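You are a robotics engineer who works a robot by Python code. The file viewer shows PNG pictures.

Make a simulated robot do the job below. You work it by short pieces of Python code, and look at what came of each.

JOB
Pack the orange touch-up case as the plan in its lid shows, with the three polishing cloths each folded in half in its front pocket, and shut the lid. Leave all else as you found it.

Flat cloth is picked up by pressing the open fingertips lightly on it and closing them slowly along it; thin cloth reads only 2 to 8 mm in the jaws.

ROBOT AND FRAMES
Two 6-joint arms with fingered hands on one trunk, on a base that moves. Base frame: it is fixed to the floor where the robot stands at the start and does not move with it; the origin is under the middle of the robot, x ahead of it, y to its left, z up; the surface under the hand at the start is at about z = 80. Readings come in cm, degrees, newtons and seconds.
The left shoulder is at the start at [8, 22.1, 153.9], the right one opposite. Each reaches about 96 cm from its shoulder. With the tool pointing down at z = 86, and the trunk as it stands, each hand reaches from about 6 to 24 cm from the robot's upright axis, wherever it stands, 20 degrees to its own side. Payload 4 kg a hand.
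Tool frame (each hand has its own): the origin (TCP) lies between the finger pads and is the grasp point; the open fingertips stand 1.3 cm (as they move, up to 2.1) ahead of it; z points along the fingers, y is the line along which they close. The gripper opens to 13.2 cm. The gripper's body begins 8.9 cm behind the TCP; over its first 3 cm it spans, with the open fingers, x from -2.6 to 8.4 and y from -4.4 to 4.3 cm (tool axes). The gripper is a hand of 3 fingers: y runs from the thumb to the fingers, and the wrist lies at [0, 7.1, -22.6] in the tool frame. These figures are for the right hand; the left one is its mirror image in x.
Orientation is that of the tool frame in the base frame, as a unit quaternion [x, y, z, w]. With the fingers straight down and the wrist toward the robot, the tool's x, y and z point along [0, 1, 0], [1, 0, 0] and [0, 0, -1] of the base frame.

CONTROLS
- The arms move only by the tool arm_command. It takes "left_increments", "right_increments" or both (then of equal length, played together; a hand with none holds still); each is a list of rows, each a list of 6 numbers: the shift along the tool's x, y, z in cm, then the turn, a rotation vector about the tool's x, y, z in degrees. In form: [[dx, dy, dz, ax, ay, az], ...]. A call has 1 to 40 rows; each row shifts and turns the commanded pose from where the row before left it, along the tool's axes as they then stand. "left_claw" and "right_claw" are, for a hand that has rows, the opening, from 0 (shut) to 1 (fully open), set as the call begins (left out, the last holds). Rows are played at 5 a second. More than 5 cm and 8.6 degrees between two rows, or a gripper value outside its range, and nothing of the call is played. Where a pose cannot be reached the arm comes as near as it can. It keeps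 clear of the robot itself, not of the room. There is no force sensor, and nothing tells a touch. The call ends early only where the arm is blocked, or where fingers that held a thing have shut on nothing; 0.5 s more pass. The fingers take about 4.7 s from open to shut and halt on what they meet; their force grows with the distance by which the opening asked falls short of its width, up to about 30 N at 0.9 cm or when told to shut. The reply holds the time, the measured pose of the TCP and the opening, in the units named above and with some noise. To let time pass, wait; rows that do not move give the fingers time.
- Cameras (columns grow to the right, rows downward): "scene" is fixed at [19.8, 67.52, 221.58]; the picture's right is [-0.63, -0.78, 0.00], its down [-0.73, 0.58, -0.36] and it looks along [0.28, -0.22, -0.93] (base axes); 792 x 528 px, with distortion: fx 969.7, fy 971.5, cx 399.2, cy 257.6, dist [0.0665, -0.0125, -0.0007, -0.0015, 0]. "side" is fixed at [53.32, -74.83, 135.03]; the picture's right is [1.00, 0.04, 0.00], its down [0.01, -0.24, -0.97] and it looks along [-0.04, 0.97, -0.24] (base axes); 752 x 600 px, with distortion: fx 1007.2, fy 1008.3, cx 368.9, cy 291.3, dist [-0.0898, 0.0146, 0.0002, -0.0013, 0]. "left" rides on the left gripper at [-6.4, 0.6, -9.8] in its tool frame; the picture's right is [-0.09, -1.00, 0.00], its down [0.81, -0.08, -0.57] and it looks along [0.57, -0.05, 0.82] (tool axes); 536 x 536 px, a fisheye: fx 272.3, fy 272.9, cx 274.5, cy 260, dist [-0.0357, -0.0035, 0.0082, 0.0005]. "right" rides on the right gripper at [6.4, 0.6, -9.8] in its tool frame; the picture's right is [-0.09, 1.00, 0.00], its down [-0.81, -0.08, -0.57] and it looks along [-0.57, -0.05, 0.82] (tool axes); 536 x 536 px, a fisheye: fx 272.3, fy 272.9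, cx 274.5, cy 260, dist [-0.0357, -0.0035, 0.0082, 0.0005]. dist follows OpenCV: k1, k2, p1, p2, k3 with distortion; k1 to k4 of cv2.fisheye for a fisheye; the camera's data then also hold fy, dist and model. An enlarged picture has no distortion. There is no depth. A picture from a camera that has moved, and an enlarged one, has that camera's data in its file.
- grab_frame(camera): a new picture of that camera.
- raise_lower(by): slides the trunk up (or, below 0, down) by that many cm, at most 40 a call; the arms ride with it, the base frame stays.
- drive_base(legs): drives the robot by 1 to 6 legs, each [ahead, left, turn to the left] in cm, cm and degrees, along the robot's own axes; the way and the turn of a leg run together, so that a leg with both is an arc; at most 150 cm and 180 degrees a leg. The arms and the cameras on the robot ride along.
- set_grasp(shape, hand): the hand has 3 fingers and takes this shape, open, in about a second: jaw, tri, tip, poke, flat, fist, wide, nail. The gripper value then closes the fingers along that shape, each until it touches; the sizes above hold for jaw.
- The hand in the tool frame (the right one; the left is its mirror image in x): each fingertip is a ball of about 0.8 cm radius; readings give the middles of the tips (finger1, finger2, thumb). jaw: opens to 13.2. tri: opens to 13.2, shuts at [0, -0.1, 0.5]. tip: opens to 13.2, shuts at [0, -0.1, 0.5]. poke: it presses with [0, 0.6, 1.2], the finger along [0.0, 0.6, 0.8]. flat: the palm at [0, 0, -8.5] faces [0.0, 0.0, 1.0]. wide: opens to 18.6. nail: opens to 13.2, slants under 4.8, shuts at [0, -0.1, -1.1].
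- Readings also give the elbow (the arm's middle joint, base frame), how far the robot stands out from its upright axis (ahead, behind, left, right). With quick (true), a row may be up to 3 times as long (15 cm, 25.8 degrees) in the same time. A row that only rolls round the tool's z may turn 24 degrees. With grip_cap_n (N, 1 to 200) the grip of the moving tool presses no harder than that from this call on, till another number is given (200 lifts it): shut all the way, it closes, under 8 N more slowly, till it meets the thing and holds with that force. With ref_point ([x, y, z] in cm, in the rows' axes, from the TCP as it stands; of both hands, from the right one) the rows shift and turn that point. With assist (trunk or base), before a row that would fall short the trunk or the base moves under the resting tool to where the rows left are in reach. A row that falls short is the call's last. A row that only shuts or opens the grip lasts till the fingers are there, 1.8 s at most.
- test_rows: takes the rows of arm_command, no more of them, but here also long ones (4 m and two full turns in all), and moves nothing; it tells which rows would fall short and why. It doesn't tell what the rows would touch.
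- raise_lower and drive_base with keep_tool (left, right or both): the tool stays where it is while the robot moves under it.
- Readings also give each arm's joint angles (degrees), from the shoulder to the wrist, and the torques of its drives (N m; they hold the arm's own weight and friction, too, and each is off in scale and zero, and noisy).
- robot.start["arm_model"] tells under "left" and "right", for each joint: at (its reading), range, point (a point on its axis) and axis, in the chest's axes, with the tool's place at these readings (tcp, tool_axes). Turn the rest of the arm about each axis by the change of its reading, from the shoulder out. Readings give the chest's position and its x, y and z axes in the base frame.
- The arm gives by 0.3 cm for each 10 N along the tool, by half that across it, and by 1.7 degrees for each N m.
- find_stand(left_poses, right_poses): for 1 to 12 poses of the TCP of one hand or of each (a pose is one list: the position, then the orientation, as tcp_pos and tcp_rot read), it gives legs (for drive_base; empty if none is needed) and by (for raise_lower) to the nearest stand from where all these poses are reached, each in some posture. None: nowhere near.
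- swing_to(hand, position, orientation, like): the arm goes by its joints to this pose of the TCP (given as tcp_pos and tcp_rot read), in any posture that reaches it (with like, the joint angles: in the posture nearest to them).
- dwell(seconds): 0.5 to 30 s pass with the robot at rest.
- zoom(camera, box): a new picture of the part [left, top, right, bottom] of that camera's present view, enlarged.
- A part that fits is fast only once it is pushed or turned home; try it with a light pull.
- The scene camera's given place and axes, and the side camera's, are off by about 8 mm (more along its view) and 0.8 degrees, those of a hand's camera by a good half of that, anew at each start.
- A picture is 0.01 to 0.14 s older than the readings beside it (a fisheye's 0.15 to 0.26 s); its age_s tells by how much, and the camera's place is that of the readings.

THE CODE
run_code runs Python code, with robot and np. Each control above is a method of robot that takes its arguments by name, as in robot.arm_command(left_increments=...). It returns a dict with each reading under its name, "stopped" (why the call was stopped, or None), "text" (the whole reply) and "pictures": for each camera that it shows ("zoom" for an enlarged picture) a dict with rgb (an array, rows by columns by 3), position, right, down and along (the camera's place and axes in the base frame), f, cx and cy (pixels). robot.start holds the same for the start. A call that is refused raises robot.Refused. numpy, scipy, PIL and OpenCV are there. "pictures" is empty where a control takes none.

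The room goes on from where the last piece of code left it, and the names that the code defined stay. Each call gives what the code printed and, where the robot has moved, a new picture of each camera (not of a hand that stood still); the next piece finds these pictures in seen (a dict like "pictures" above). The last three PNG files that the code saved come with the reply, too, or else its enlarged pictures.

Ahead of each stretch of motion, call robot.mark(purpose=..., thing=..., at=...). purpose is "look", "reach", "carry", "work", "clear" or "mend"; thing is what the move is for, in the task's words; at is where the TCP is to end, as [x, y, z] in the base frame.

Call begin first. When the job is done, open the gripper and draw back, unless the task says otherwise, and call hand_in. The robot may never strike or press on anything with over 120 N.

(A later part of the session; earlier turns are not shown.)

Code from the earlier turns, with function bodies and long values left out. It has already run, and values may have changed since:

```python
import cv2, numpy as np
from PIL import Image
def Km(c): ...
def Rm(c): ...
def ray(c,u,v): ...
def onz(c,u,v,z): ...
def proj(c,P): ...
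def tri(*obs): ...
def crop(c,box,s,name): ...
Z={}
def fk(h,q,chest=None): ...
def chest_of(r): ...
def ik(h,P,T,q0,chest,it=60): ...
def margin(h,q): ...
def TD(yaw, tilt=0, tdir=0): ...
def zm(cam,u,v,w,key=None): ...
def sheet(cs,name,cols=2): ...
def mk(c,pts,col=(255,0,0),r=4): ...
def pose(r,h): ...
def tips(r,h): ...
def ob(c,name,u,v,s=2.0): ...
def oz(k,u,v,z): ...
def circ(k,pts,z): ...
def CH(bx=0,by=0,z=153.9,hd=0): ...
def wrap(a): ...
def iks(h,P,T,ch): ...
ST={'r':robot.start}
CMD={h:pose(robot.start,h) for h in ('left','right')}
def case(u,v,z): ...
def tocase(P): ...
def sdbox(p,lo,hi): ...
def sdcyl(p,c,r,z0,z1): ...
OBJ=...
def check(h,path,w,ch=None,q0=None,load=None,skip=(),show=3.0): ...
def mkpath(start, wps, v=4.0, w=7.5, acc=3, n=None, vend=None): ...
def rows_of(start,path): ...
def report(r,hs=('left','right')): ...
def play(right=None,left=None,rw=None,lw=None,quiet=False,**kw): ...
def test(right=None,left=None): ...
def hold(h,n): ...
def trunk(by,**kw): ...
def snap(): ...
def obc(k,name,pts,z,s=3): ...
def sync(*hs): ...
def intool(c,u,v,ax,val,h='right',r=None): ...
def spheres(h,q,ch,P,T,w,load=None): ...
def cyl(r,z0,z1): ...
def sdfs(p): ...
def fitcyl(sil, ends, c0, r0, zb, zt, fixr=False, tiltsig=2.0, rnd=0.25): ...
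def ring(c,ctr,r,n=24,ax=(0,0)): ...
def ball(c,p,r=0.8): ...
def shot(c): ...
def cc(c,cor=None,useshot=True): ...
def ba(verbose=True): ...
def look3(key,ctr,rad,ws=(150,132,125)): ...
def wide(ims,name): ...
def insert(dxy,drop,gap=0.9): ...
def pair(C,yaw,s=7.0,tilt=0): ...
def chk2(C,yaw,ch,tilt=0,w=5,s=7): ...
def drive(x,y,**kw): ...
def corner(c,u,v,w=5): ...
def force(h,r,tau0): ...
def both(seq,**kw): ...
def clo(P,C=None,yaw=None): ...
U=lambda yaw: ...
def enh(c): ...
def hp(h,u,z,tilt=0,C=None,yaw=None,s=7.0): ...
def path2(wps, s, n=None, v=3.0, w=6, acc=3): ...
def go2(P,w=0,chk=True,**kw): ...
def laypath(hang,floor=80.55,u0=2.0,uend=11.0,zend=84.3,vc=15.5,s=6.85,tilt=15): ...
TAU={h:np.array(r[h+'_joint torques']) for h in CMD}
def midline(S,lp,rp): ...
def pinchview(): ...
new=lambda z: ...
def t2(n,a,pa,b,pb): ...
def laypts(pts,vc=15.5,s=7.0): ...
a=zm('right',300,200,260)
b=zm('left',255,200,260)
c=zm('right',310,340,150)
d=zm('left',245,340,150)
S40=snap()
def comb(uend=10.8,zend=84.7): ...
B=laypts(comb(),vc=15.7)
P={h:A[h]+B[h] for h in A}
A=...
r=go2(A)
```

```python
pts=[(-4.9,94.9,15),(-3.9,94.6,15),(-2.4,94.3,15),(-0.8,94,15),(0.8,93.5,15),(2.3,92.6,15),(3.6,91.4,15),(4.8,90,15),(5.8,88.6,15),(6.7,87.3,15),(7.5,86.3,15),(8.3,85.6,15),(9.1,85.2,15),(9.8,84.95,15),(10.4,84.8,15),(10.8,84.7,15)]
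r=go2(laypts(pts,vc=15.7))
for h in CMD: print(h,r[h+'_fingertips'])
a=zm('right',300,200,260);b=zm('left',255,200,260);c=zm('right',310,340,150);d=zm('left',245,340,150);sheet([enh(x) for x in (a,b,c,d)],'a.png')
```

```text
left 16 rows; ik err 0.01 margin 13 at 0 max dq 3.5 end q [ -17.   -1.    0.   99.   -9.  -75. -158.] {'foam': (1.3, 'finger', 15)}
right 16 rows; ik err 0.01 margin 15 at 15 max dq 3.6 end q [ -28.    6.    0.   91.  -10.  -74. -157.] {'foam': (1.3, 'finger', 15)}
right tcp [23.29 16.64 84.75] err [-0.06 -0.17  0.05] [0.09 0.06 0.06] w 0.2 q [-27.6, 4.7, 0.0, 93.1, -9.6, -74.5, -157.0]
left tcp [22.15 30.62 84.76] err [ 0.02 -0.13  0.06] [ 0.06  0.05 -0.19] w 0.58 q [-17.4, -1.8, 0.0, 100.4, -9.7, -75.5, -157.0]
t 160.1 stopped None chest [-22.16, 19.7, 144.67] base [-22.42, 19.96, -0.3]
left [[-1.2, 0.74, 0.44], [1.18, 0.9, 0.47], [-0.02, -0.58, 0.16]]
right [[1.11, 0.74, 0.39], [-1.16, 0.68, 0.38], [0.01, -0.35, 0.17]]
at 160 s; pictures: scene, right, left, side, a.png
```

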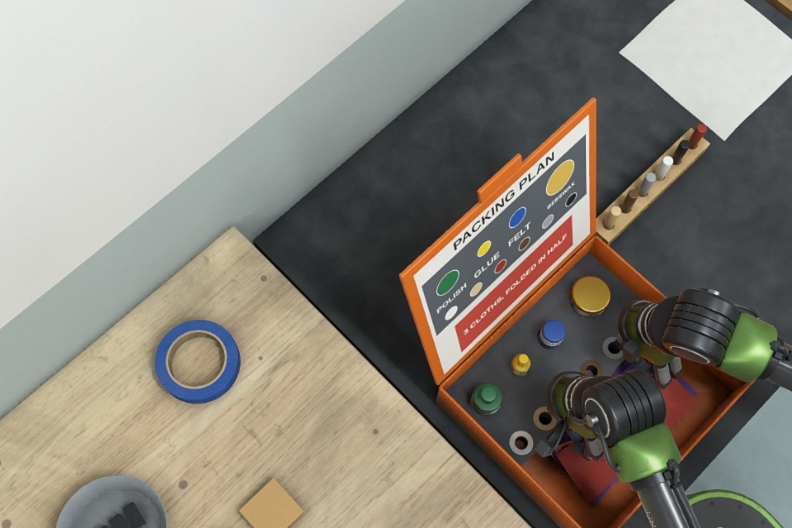

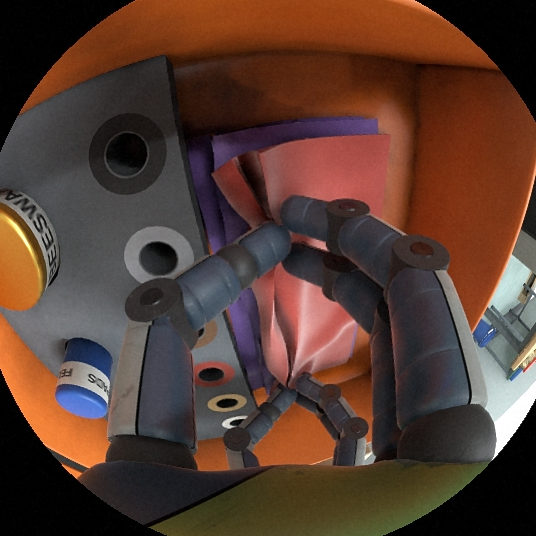

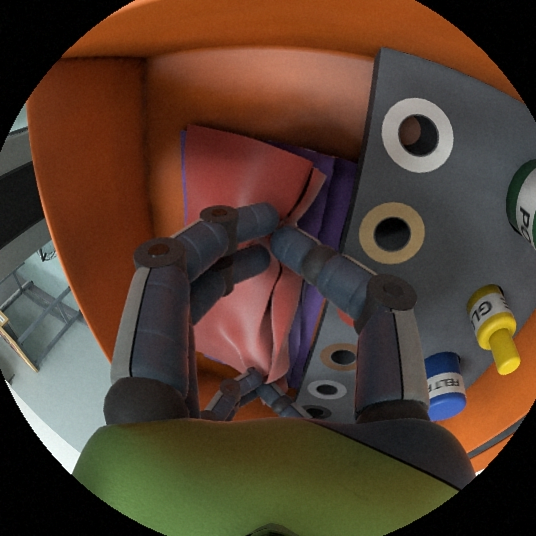

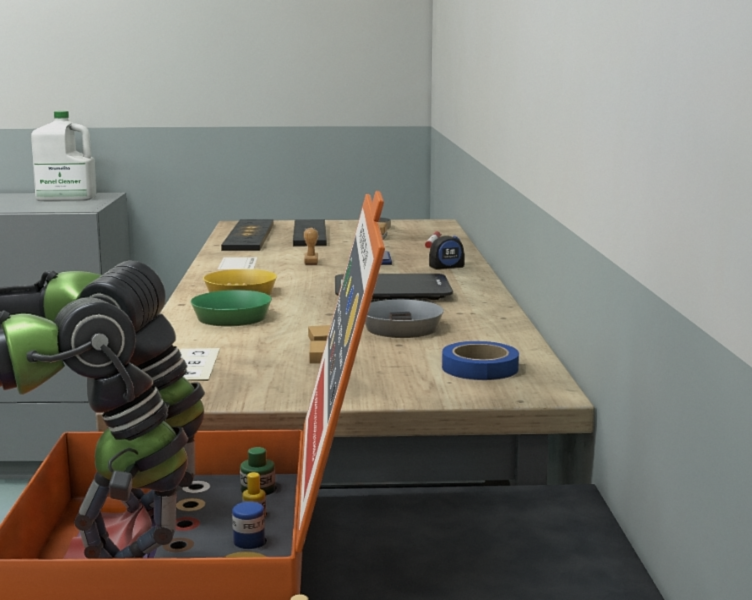

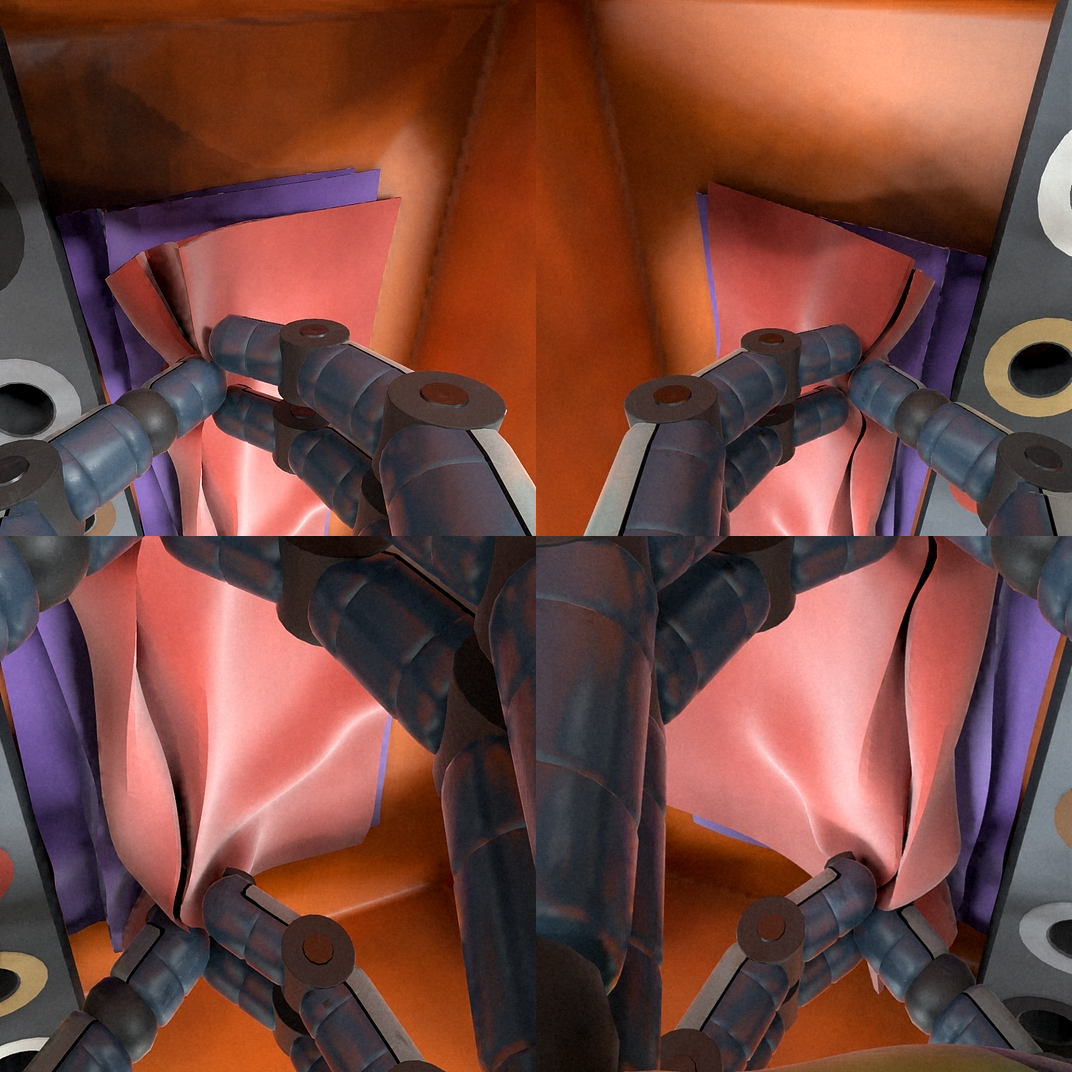

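```python
import inspect
A={}
for cam in ('right','left','scene','side'):
    A[cam]=dict(robot.grab_frame(camera=cam)['pictures'][cam],cam=cam)
wide([A['left'],A['right']],'a.png')
u,v=proj(cc(A['scene']),[case(7,15.5,81)])[0]
c=zm('scene',u,v,330); Image.fromarray(c['rgb']).save('b.png')
wide([A['scene'],A['side']],'c.png')
print(ST['r']['text'])
```

```text
t: 160.1
left_tcp_pos: [22.15, 30.62, 84.76]
left_tcp_rot: [0.73, -0.671, -0.089, 0.096]
left_width: 0.58
left_shape: jaw
left_fingertips: [[-1.2, 0.74, 0.44], [1.18, 0.9, 0.47], [-0.02, -0.58, 0.16]]
left_joint angles: [-17.4, -1.8, 0.0, 100.4, -9.7, -75.5, -157.0]
left_joint torques: [1.26, 8.3, 0.27, 7.1, -0.31, 0.13, -0.11]
left_elbow: [-11.8, 40.9, 107.1]
right_tcp_pos: [23.29, 16.64, 84.75]
right_tcp_rot: [0.731, -0.669, -0.089, 0.096]
right_width: 0.2
right_shape: jaw
right_fingertips: [[1.11, 0.74, 0.39], [-1.16, 0.68, 0.38], [0.01, -0.35, 0.17]]
right_joint angles: [-27.6, 4.7, 0.0, 93.1, -9.6, -74.5, -157.0]
right_joint torques: [0.49, 13.58, -4.79, 8.65, -0.54, 0.1, -0.12]
right_elbow: [-8.5, 0.7, 107.6]
left joints allow a turn about the tool's z of: [10.0, -80.0]
right joints allow a turn about the tool's z of: [80.0, -10.0]
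trunk travel left (down, up): [-69.9, 14.1]
robot x, y, heading: [-22.42, 19.96, -0.3]
stands out: [54.0, 29.0, 31.0, 32.0]
chest position: [-22.16, 19.7, 144.67]
chest axes: [[1.0, -0.005, -0.002], [0.005, 1.0, -0.0002], [0.002, 0.0002, 1.0]]
at 160 s; pictures: a.png, b.png, c.png
```

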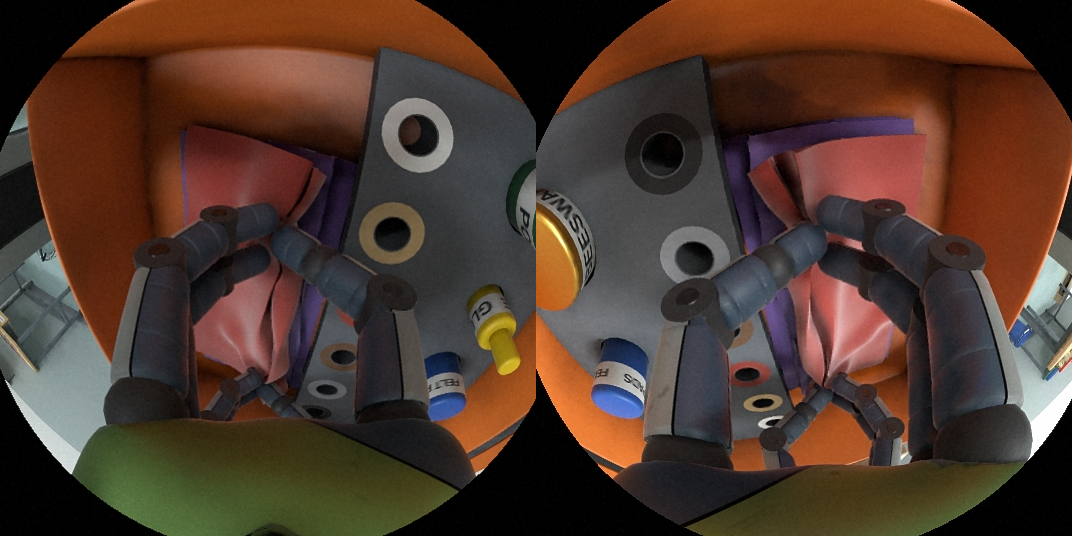

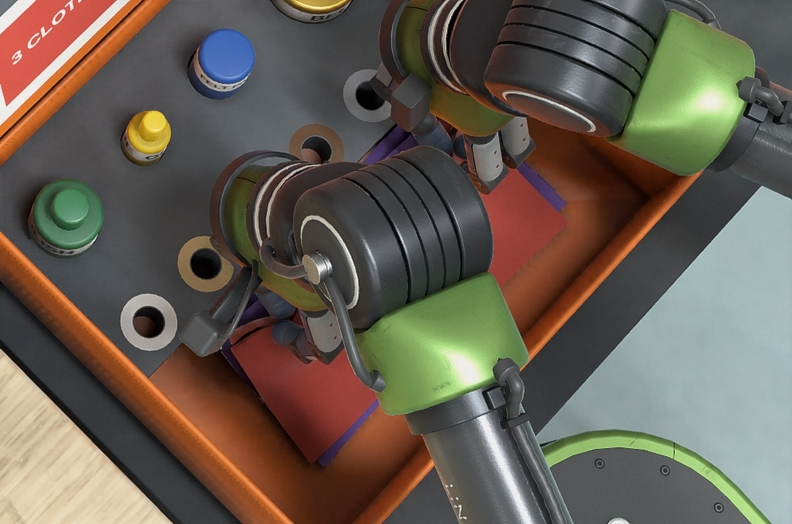

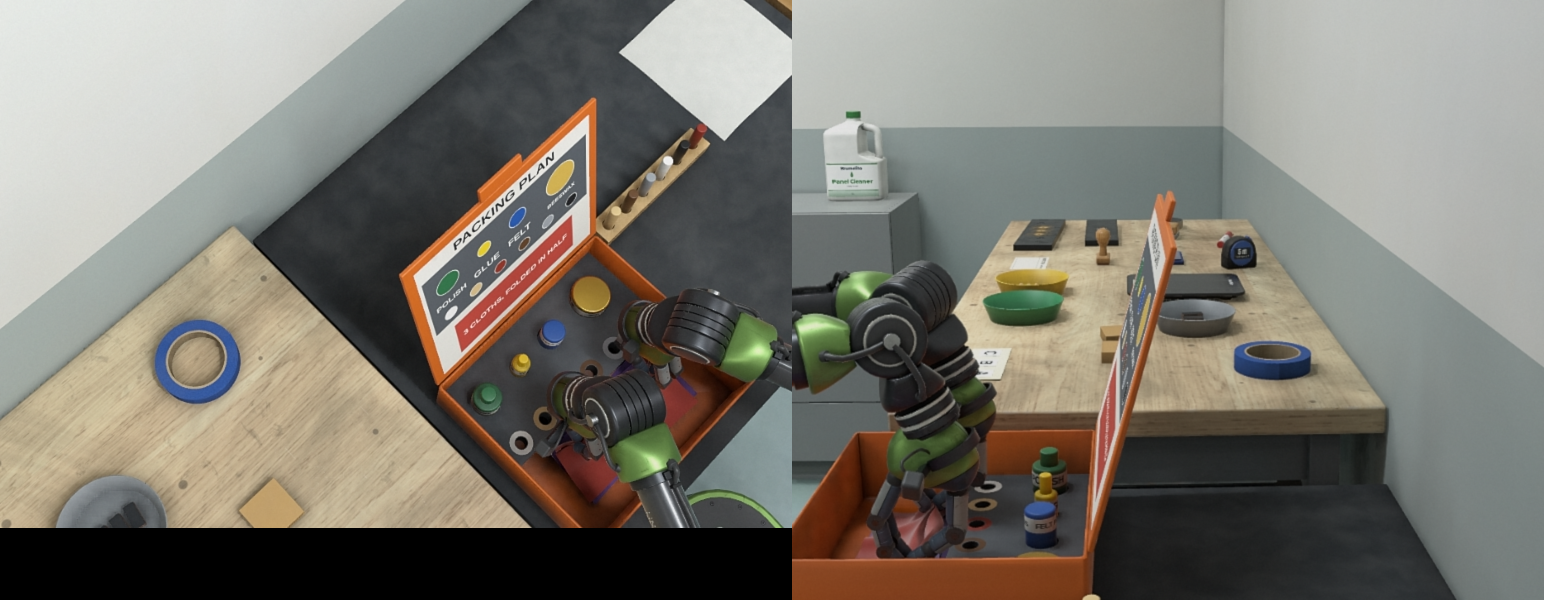

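```python
robot.mark(purpose='clear',thing='red polishing cloth',at=[float(x) for x in case(12,8.7,93.5)])
r=play(hold('right',1),hold('left',1),rw=2.0,lw=2.0)
r=go2(path2([(case(11.3,15.7,87.3),5,12),(case(12,15.7,93.5),5,0)],7.0,v=2.2,acc=2),2)
```

```text
right tcp [23.29 16.63 84.76] err [-0.06 -0.18  0.06] [ 0.11 -0.11  0.14] w 2.11 q [-27.6, 4.7, 0.0, 93.1, -9.6, -74.4, -157.0]
left tcp [22.13 30.65 84.75] err [-0.   -0.1   0.05] [ 0.06  0.05 -0.19] w 1.97 q [-17.4, -1.8, 0.0, 100.4, -9.8, -75.4, -157.0]
t 161.0 stopped None chest [-22.18, 19.69, 144.67] base [-22.42, 19.96, -0.3]
left 6 rows; ik err 0.01 margin 14 at 1 max dq 4.7 end q [ -20.   -6.    0.  118.  -16.  -75. -156.] {'foam': (0.8, 'finger', 0)}
right 6 rows; ik err 0.01 margin 15 at 1 max dq 4.9 end q [ -31.    1.    0.  111.  -17.  -75. -155.] {'foam': (0.8, 'finger', 0)}
right tcp [24.5  16.67 93.58] err [-0.05 -0.24  0.08] [ 0.01 -0.16 -0.06] w 2.14 q [-30.5, -0.4, 0.0, 112.0, -16.5, -74.8, -155.8]
left tcp [23.38 30.72 93.54] err [ 0.05 -0.14  0.04] [ 0.17 -0.15 -0.06] w 1.94 q [-20.8, -6.7, 0.0, 118.5, -17.2, -75.2, -155.2]
t 162.8 stopped None chest [-22.19, 19.69, 144.67] base [-22.42, 19.96, -0.3]
at 163 s; pictures: scene, right, left, side
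```

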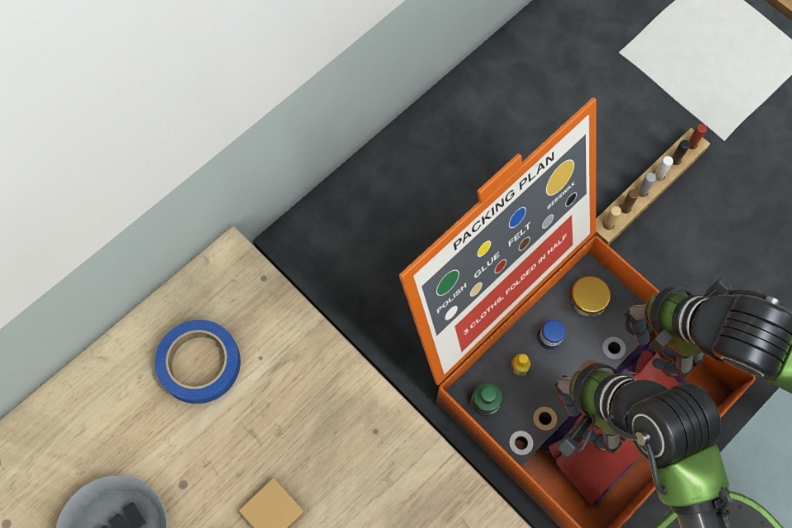

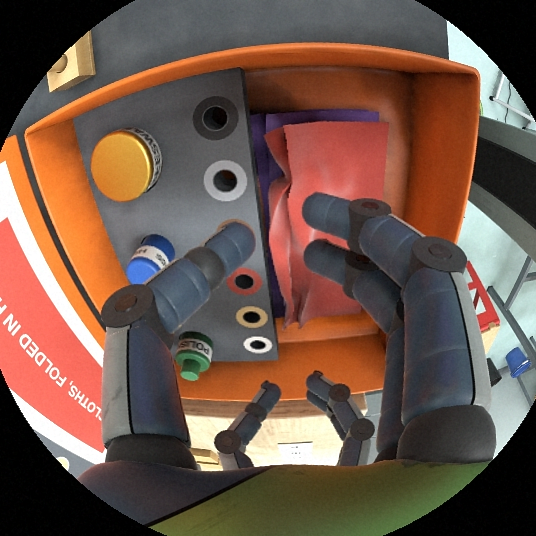

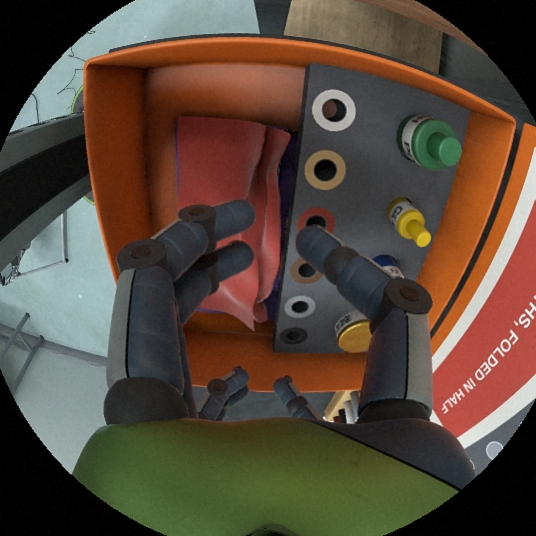

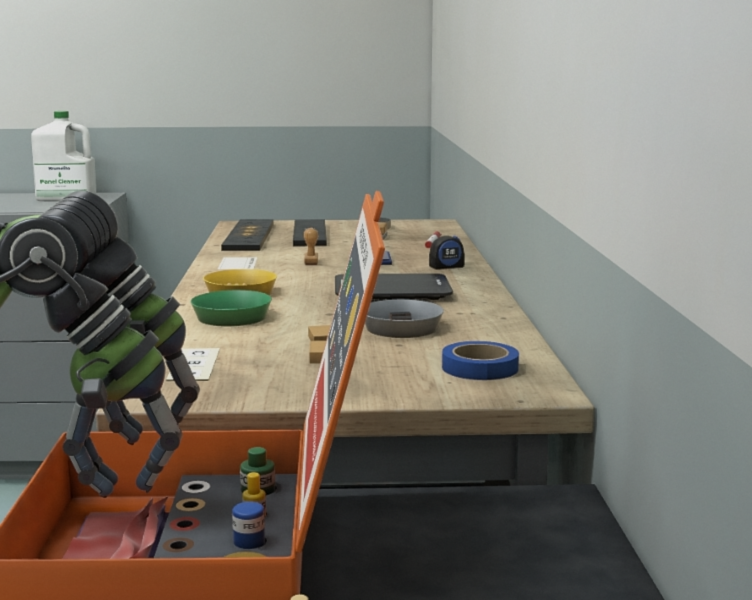

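```python
S=snap()
a=zm('right',320,220,240,'rr1'); b=zm('left',240,220,240,'rl1')
wide([a,b],'a.png')
c=zm('side',130,520,180,'rs1'); 
u,v=proj(cc(S['scene']),[case(7,15.5,81)])[0]
d=zm('scene',u,v,260,'rc1')
wide([c,d],'b.png')
print(a['rgb'].shape,c['rgb'].shape,d['rgb'].shape)
```

```text
(536, 536, 3) (599, 752, 3) (524, 792, 3)
at 163 s; pictures: a.png, b.png
```

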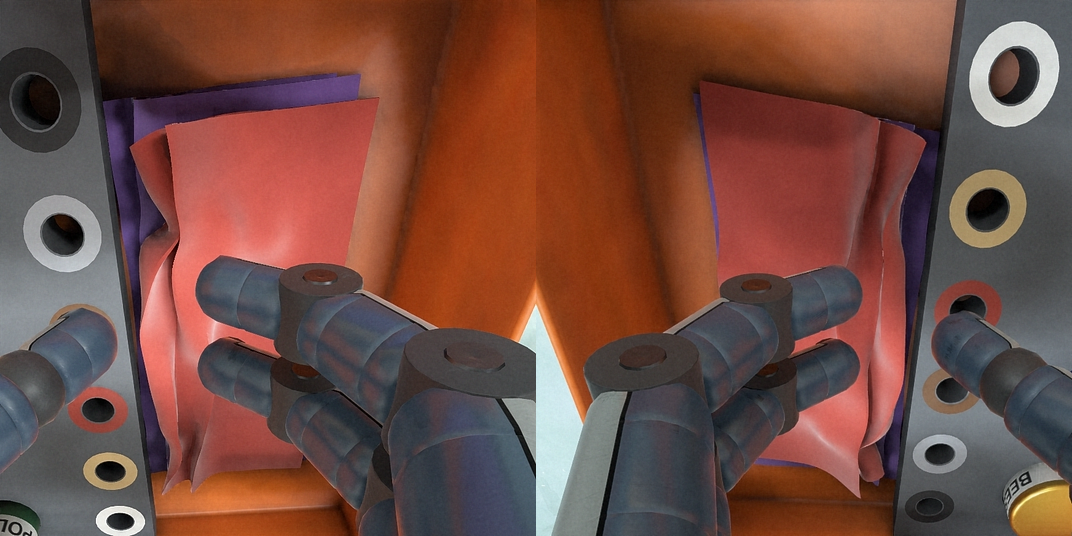

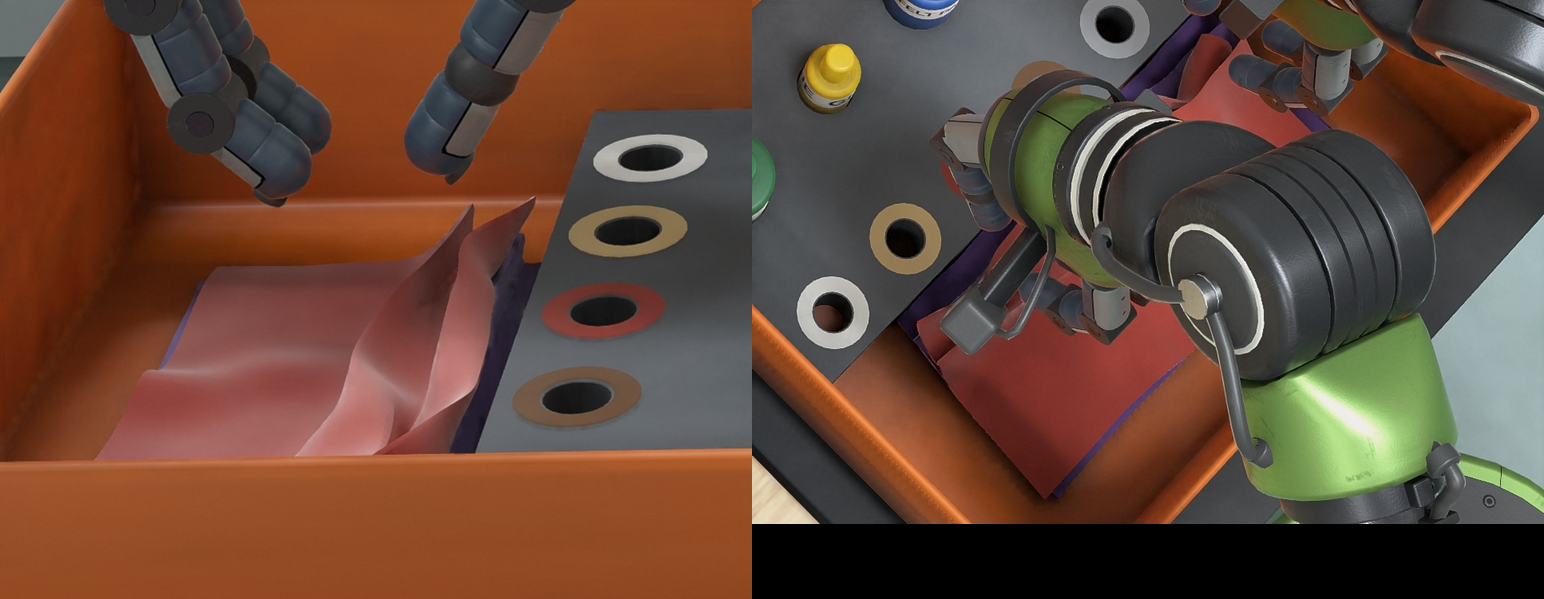

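```python
def T2(*obs):
    p=tri(list(obs)); return p
try:
    p=tri([('rs1',472,205),('rl1',879-536,120)]); print(p)
except Exception as e: print('err',e)
```

```text
err not enough values to unpack (expected 3, got 2)
at 163 s; pictures: none, as the robot has not moved
```

```python
def T3(*obs):
    p,e=tri(*[(cc(Z[k]),u,v) for k,u,v in obs]); print(tocase(p).round(2),e); return p
T3(('rs1',472,205),('rl1',879-536,120))
T3(('rs1',535,197),('rl1',927-536,139))
T3(('rs1',217,267),('rl1',701-536,81))
T3(('rr1',167,125),('rl1',860-536,498))
T3(('rr1',130,146),('rl1',878-536,482))
T3(('rr1',378,97),('rl1',760-536,458))
print(tocase(oz('rr1',378,97,81.0)), tocase(oz('rr1',360,74,80.7)))
a=zm('left',270,135,90,'rl2'); b=zm('left',200,130,90,'rl3'); c=zm('right',290,135,90,'rr2'); d=zm('right',370,130,90,'rr3')
sheet([enh(b),enh(a),enh(c),enh(d)],'a.png')
```

```text
[10.98 26.73 82.82] [0.04, 0.04]
[12.95 26.26 83.28] [0.06, 0.06]
[ 3.24 27.32 80.63] [0.06, 0.06]
[11.15  4.8  83.77] [0.08, 0.08]
[12.47  5.51 82.95] [0.12, 0.12]
[ 3.27  4.94 81.24] [0.9, 0.9]
[ 2.2   4.93 81.  ] [ 2.97  4.06 80.7 ]
at 163 s; pictures: a.png
```

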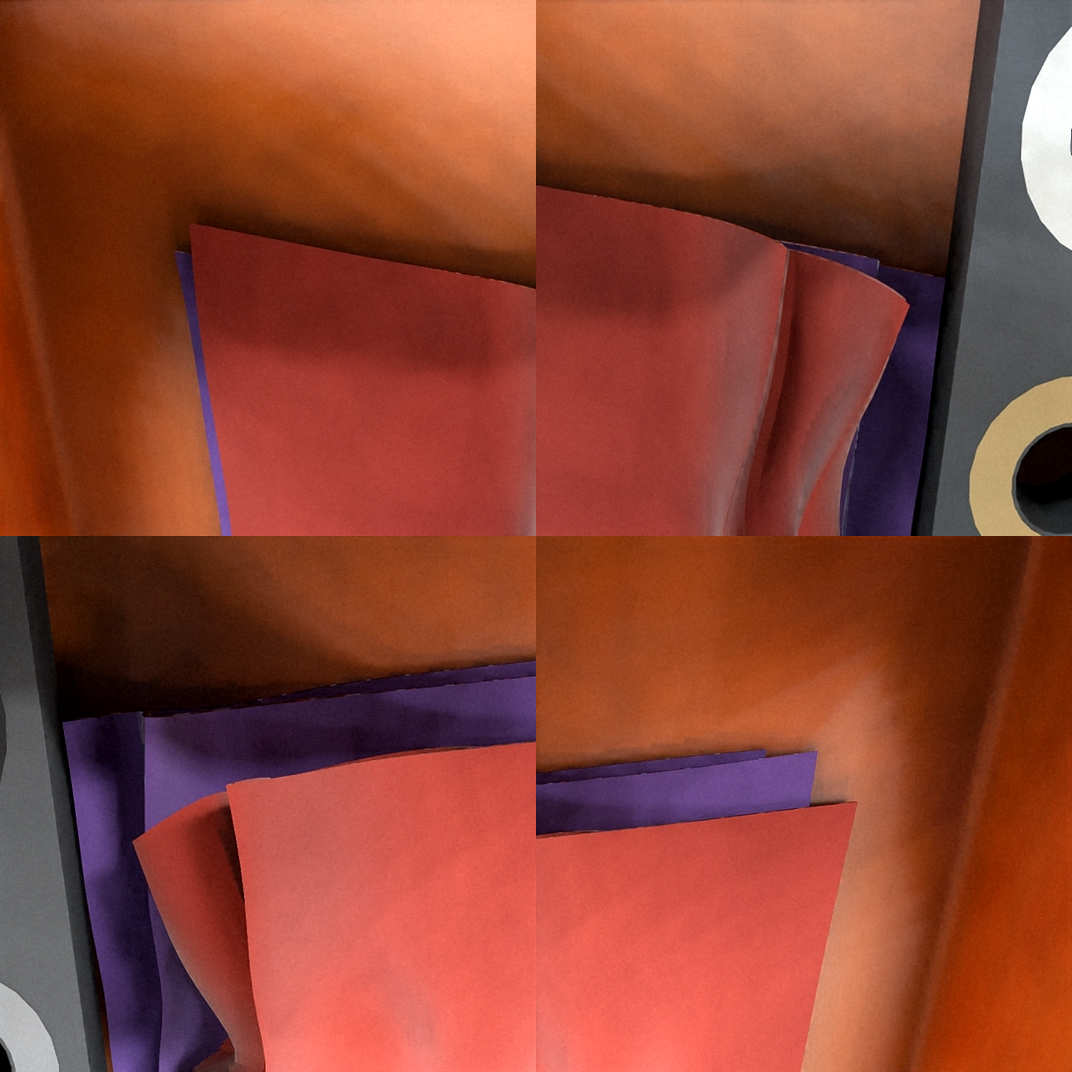

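```python
print(list(OBJ.keys()))
Cw=np.array([54.9,-32.8,0]); yw=4.3
d=np.array([-15+22.42,-37-19.96,0])
st={h:(CMD[h][0]+d,CMD[h][1]) for h in CMD}
for h in CMD:
    p=mkpath(st[h],[pair([47,-33.6,92],yw,7,0.3)[h],pair([54.9,-32.8,86],yw,7,0.3)[h],pair([54.9,-32.8,82.6],yw,7,0.3)[h]],v=3.5,w=6,acc=3)
    check(h,p,6.7,ch=CH(-15,-37,144.67),show=6)
```

```text
['tan', 'brown', 'grey', 'white', 'black', 'red', 'wax', 'polish', 'polishcap', 'glue', 'gluecap', 'felt']
left 11 rows; ik err 0.01 margin 12 at 6 max dq 11.5 end q [ -12.   31.    0.   50.  -15.  -43. -156.] {'table': (1.2, 'finger', 10)}
right 11 rows; ik err 0.01 margin 10 at 5 max dq 13.5 end q [ -19.   39.    0.   35.  -15.  -37. -156.] {'table': (1.2, 'finger', 10)}
at 163 s; pictures: none, as the robot has not moved
```

```python
comb=[(-4.9,94.9,15),(-3.9,94.6,15),(-2.4,94.3,15),(-0.8,94,15),(0.8,93.5,15),(2.3,92.6,15),(3.6,91.4,15),(4.8,90,15),(5.8,88.6,15),(6.7,87.3,15),(7.5,86.3,15),(8.3,85.6,15),(9.1,85.2,15),(9.8,84.95,15),(10.4,84.8,15),(10.8,84.7,15)]
for tz in (144.67,142.5,141):
    print('trunk',tz)
    P=laypts([(-5.4,101,5),(-5.4,98,12),(-5.4,95.2,15)]+comb,vc=15.7)
    for h in P: check(h,P[h],0.5,ch=CH(-22.4,20,tz),show=1)
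    for h in CMD:
        p=mkpath(st[h],[pair([47,-33.6,92],yw,7,0.3)[h],pair([54.9,-32.8,86],yw,7,0.3)[h],pair([54.9,-32.8,81.3],yw,7,0.3)[h]],v=3.5,w=6,acc=3)
        check(h,p,6.7,ch=CH(-15,-37,tz),show=0)
print(robot.start['arm_model']['right'])
```

```text
trunk 144.67
left 19 rows; ik err 0.01 margin 2 at 0 max dq 6.6 end q [ -18.   -1.    0.  100.  -10.  -75. -156.] {}
right 19 rows; ik err 0.01 margin 6 at 0 max dq 6.0 end q [ -27.    5.    0.   93.  -10.  -74. -157.] {}
left 12 rows; ik err 0.01 margin 12 at 6 max dq 11.0 end q [ -12.   32.    0.   46.  -16.  -40. -155.] {'table': (-0.1, 'finger', 11)}
right 12 rows; ik err 0.01 margin 10 at 6 max dq 13.4 end q [ -19.   41.    0.   28.  -17.  -32. -154.] {'table': (-0.1, 'finger', 11)}
trunk 142.5
left 19 rows; ik err 0.01 margin -1 at 0 max dq 6.7 end q [ -18.   -1.    0.  103.  -10.  -79. -157.] {}
right 19 rows; ik err 0.01 margin 4 at 0 max dq 5.9 end q [ -27.    5.    0.   96.   -9.  -78. -158.] {}
left 12 rows; ik err 0.01 margin 11 at 6 max dq 10.1 end q [ -12.   30.    0.   52.  -15.  -45. -157.] {'table': (-0.1, 'finger', 11)}
right 12 rows; ik err 0.00 margin 9 at 6 max dq 12.0 end q [ -19.   38.    0.   39.  -15.  -39. -157.] {'table': (-0.1, 'finger', 11)}
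trunk 141
left 19 rows; ik err 0.01 margin -2 at 0 max dq 6.8 end q [ -18.   -1.    0.  105.   -9.  -81. -157.] {}
right 19 rows; ik err 0.01 margin 2 at 0 max dq 5.9 end q [ -27.    5.    0.   98.   -9.  -80. -158.] {}
left 12 rows; ik err 0.01 margin 11 at 6 max dq 9.6 end q [ -12.   29.    0.   56.  -14.  -48. -158.] {'table': (-0.1, 'finger', 11)}
right 12 rows; ik err 0.00 margin 8 at 6 max dq 11.3 end q [ -19.   36.    0.   44.  -14.  -43. -159.] {'table': (-0.1, 'finger', 11)}
{'at': [-29.03, 45.74, 0.0, 35.35, 19.81, -116.01, 32.02], 'range': [[-107.0, 107.0], [-66.0, 124.0], [0.0, 0.0], [2.0, 147.0], [-164.0, 164.0], [-115.0, 115.0], [-172.0, 172.0]], 'point': [[7.49, -22.41, 10.35], [7.52, -22.39, -0.01], [14.59, -18.46, -7.83], [33.39, -8.02, -23.35], [42.35, -3.05, -28.75], [62.45, 8.11, -32.27], [57.98, 8.07, -37.66]], 'axis': [[0.0031, 0.002, -1.0], [0.4853, -0.8743, -0.0002], [0.0, 0.0, 0.0], [0.4853, -0.8743, -0.0002], [0.8643, 0.4798, -0.1512], [0.4118, -0.8474, -0.3351], [-0.6386, -0.006, -0.7695]], 'slides': [False, False, False, False, False, False, False], 'tcp': [55.5, 7.99, -54.87], 'tool_axes': [[-0.0044, 1.0, -0.0042], [1.0, 0.0044, 0.0054], [0.0054, -0.0041, -1.0]]}
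at 163 s; pictures: none, as the robot has not moved
```

```python
robot.mark(purpose='reach',thing='white polishing cloth',at=[55.4,-39.8,82.6])
r=drive(-15,-37); sync()
if not r['stopped']:
    P=path2([([47,-33.6,91],yw,0.3),([54.7,-32.8,85.5],yw,0.3),([54.9,-32.8,82.6],yw,0.3)],7.0,v=3.2,acc=3)
    r=go2(P,6.7,rw=6.7,lw=6.7)
```

```text
left tcp [ 30.65 -26.56  93.52] err [0.06 0.64 0.02] [ 0.08 -0.08 -0.04] w 1.94 q [-20.8, -6.8, 0.0, 118.5, -17.2, -75.3, -155.2]
right tcp [ 31.8  -40.58  93.58] err [0.11 0.58 0.08] [ 0.01 -0.16  0.12] w 2.14 q [-30.5, -0.3, 0.0, 111.8, -16.4, -74.7, -155.8]
t 166.2 stopped None chest [-14.92, -37.2, 144.67] base [-15.25, -37.7, -0.8]
left 12 rows; ik err 0.01 margin 12 at 7 max dq 10.2 end q [ -11.   31.    0.   50.  -15.  -43. -157.] {'table': (1.2, 'finger', 11)}
right 12 rows; ik err 0.01 margin 11 at 6 max dq 12.9 end q [ -20.   42.    0.   29.  -17.  -34. -154.] {'table': (1.2, 'finger', 11)}
right tcp [ 55.47 -39.92  82.54] err [ 0.05 -0.14 -0.06] [ 0.02 -0.14 -0.  ] w 6.66 q [-19.7, 39.6, 0.0, 34.8, -15.9, -36.5, -155.7]
left tcp [ 54.38 -25.99  82.63] err [ 0.   -0.17  0.03] [ 0.26 -0.21  0.16] w 6.66 q [-11.1, 29.3, 0.0, 53.0, -15.2, -44.3, -156.6]
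t 169.9 stopped None chest [-14.62, -37.43, 144.67] base [-15.25, -37.72, -0.8]
at 170 s; pictures: scene, right, left, side
```

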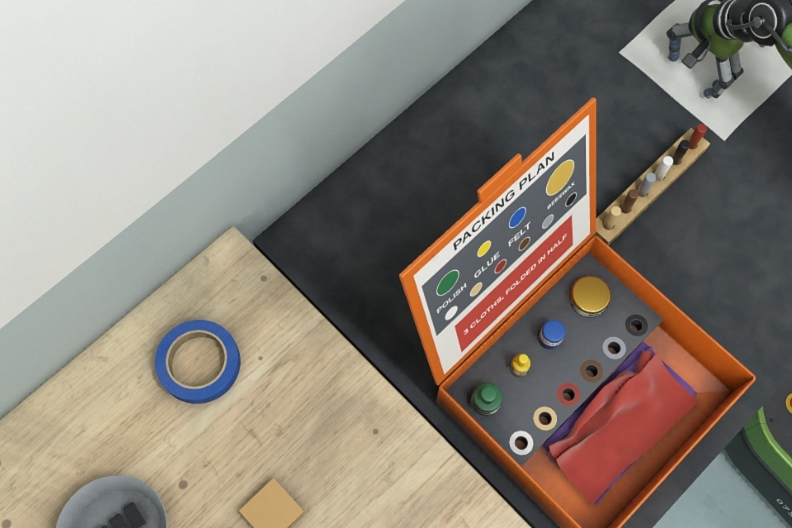

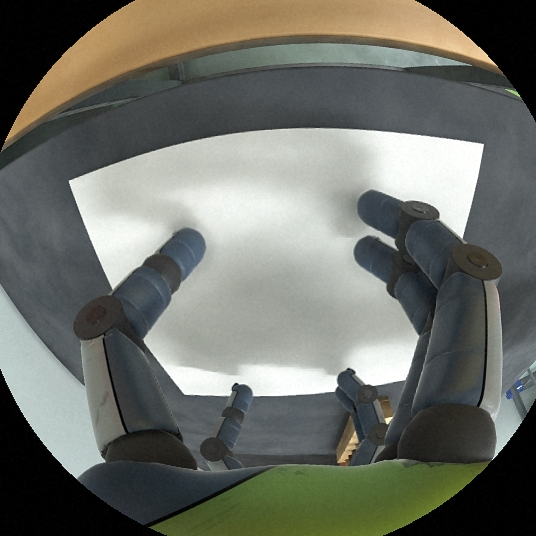

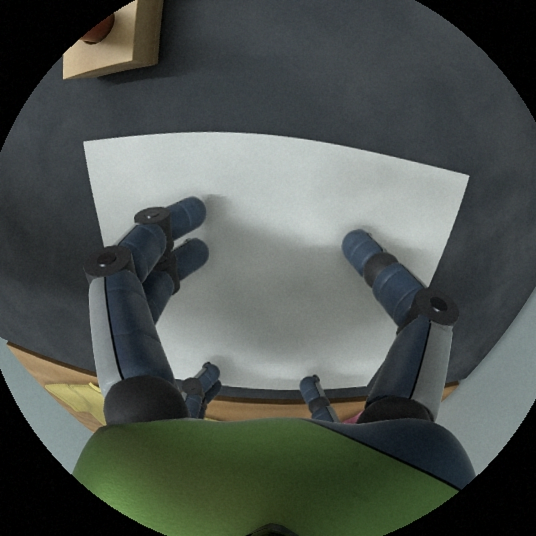

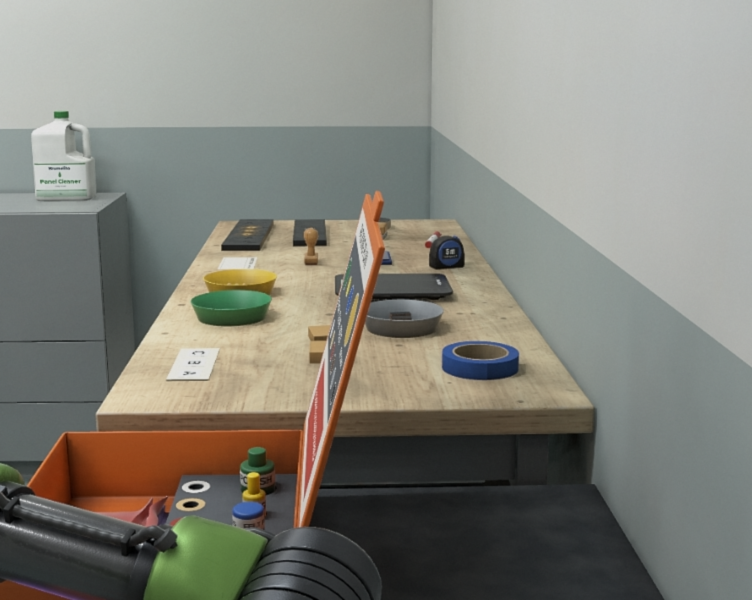

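```python
S=snap()
Cp,yawp=midline(S,[(84,142),(469,176)],[(68,181),(484,144)]); print(Cp,yawp)
print(TAU)
print(ST['r']['left_joint torques'],ST['r']['right_joint torques'])
u,v=proj(cc(S['scene']),[case(7,15.5,81)])[0]
d=zm('scene',u,v,260,'rc2'); Image.fromarray(d['rgb']).save('a.png')
```

```text
[[ 42.53 -22.12  80.1 ]
 [ 65.35 -20.41  80.1 ]
 [ 67.34 -43.23  80.1 ]
 [ 44.08 -44.96  80.1 ]] 22.884789049633564 23.325673642072765 22.893061772367872
[ 54.82 -32.68   0.  ] 4.426834374563143
{'left': array([ 0.47,  7.53,  0.63,  7.19, -0.16,  0.39,  0.01]), 'right': array([-0.26, 12.55, -4.72,  9.33, -0.37,  0.34,  0.  ])}
[0.23, 15.37, 0.92, 7.57, -0.2, 0.34, 0.02] [0.34, 23.72, -4.75, 8.48, -0.2, 0.19, -0.11]
at 170 s; pictures: a.png
```

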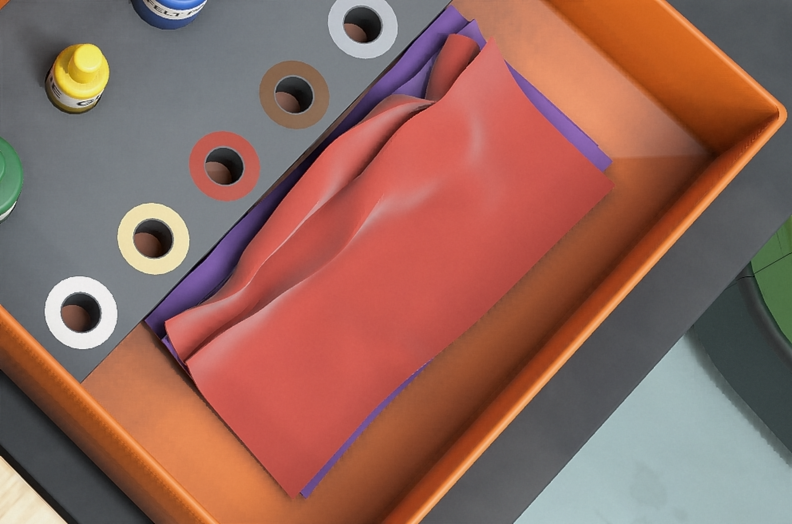

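```python
TAU={h:np.array(ST['r'][h+'_joint torques']) for h in CMD}
robot.mark(purpose='reach',thing='white polishing cloth',at=[float(x) for x in hp('right',0,81.33,0.3)[0]])
r=both([pair([Cp[0],Cp[1],z],yawp,7.0,0.3) for z in (82.1,81.65,81.42,81.33)])
for h in CMD: print(h,force(h,r,TAU[h])[0].round(1),tips(r,h)[:,2].round(2),r[h+'_fingertips'])
```

```text
right tcp [ 55.43 -39.77  81.5 ] err [ 0.07 -0.11  0.17] [-0.07  0.1   0.03] w 6.66 q [-19.8, 42.3, 0.0, 27.7, -17.7, -32.4, -153.5]
left tcp [ 54.28 -25.86  81.52] err [-0.   -0.16  0.19] [ 0.18 -0.13  0.03] w 6.66 q [-10.9, 30.0, 0.0, 49.7, -15.7, -42.0, -155.9]
t 171.1 stopped None chest [-14.75, -37.43, 144.68] base [-15.25, -37.72, -0.8]
left [-2.3 -0.2  4.5] [81.08 81.03 81.14] [[-1.22, 4.11, 0.45], [1.17, 4.13, 0.5], [-0.09, -4.27, 0.37]]
right [-0.7 -0.3  3.7] [80.99 81.06 81.05] [[1.21, 4.1, 0.54], [-1.16, 4.2, 0.47], [0.02, -4.15, 0.42]]
at 171 s; pictures: scene, right, left, side
```

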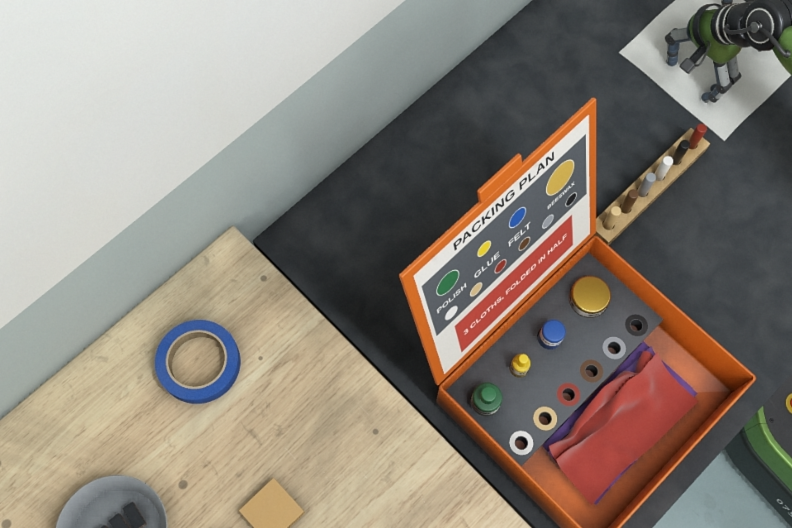

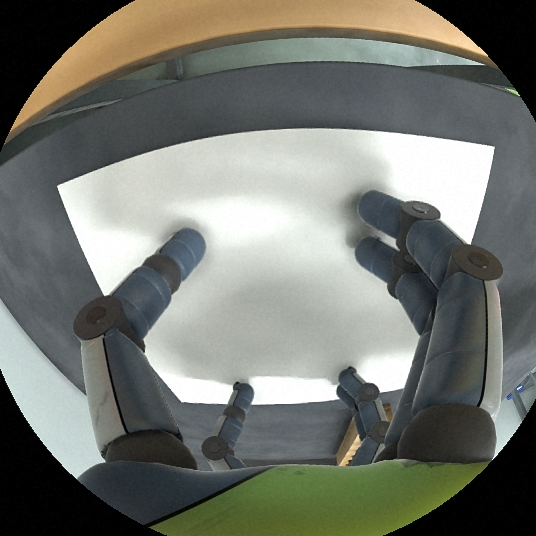

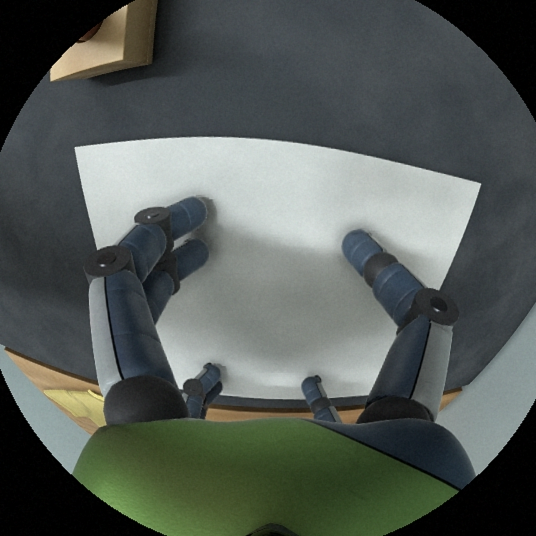

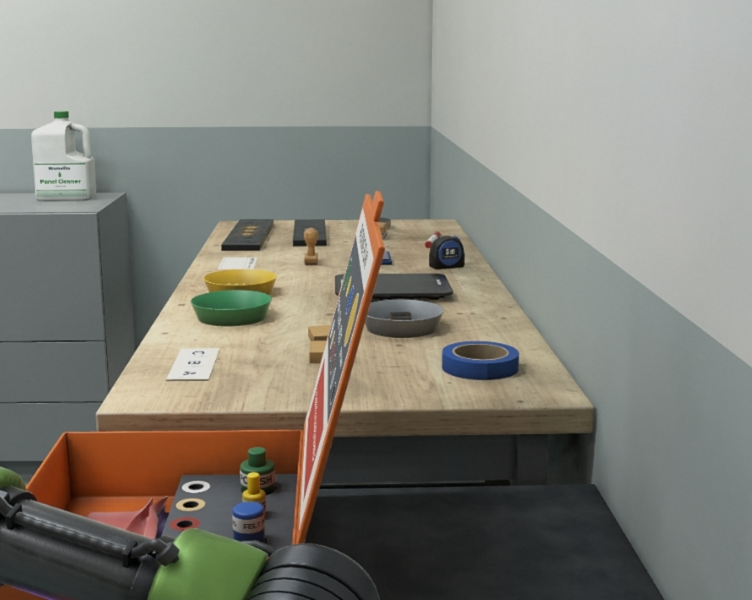

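```python
robot.mark(purpose='work',thing='white polishing cloth',at=[float(x) for x in CMD['right'][0]])
r=play(hold('right',1),hold('left',1),rw=3.0,lw=3.0,grip_cap_n=7)
for h in CMD: print(h,force(h,r,TAU[h])[0].round(1),tips(r,h)[:,2].round(2),r[h+'_fingertips'])
pinchview()
```

```text
right tcp [ 55.42 -39.77  81.39] err [ 0.06 -0.11  0.06] [0.01 0.02 0.03] w 2.99 q [-19.9, 42.2, 0.0, 27.7, -17.8, -32.3, -153.4]
left tcp [ 54.37 -25.87  81.51] err [ 0.09 -0.17  0.18] [ 0.18 -0.13  0.03] w 2.75 q [-10.9, 30.1, 0.0, 49.6, -15.7, -41.9, -155.8]
t 172.8 stopped None chest [-14.7, -37.44, 144.67] base [-15.25, -37.72, -0.8]
left [0.2 0.  3.4] [81.07 81.06 81.36] [[-1.17, 1.87, 0.45], [1.19, 1.99, 0.45], [-0.05, -1.82, 0.15]]
right [-0.6 -0.2  2.3] [80.91 81.02 81.18] [[1.18, 2.23, 0.49], [-1.21, 2.03, 0.38], [-0.02, -1.83, 0.2]]
at 173 s; pictures: scene, right, left, side, a.png
```

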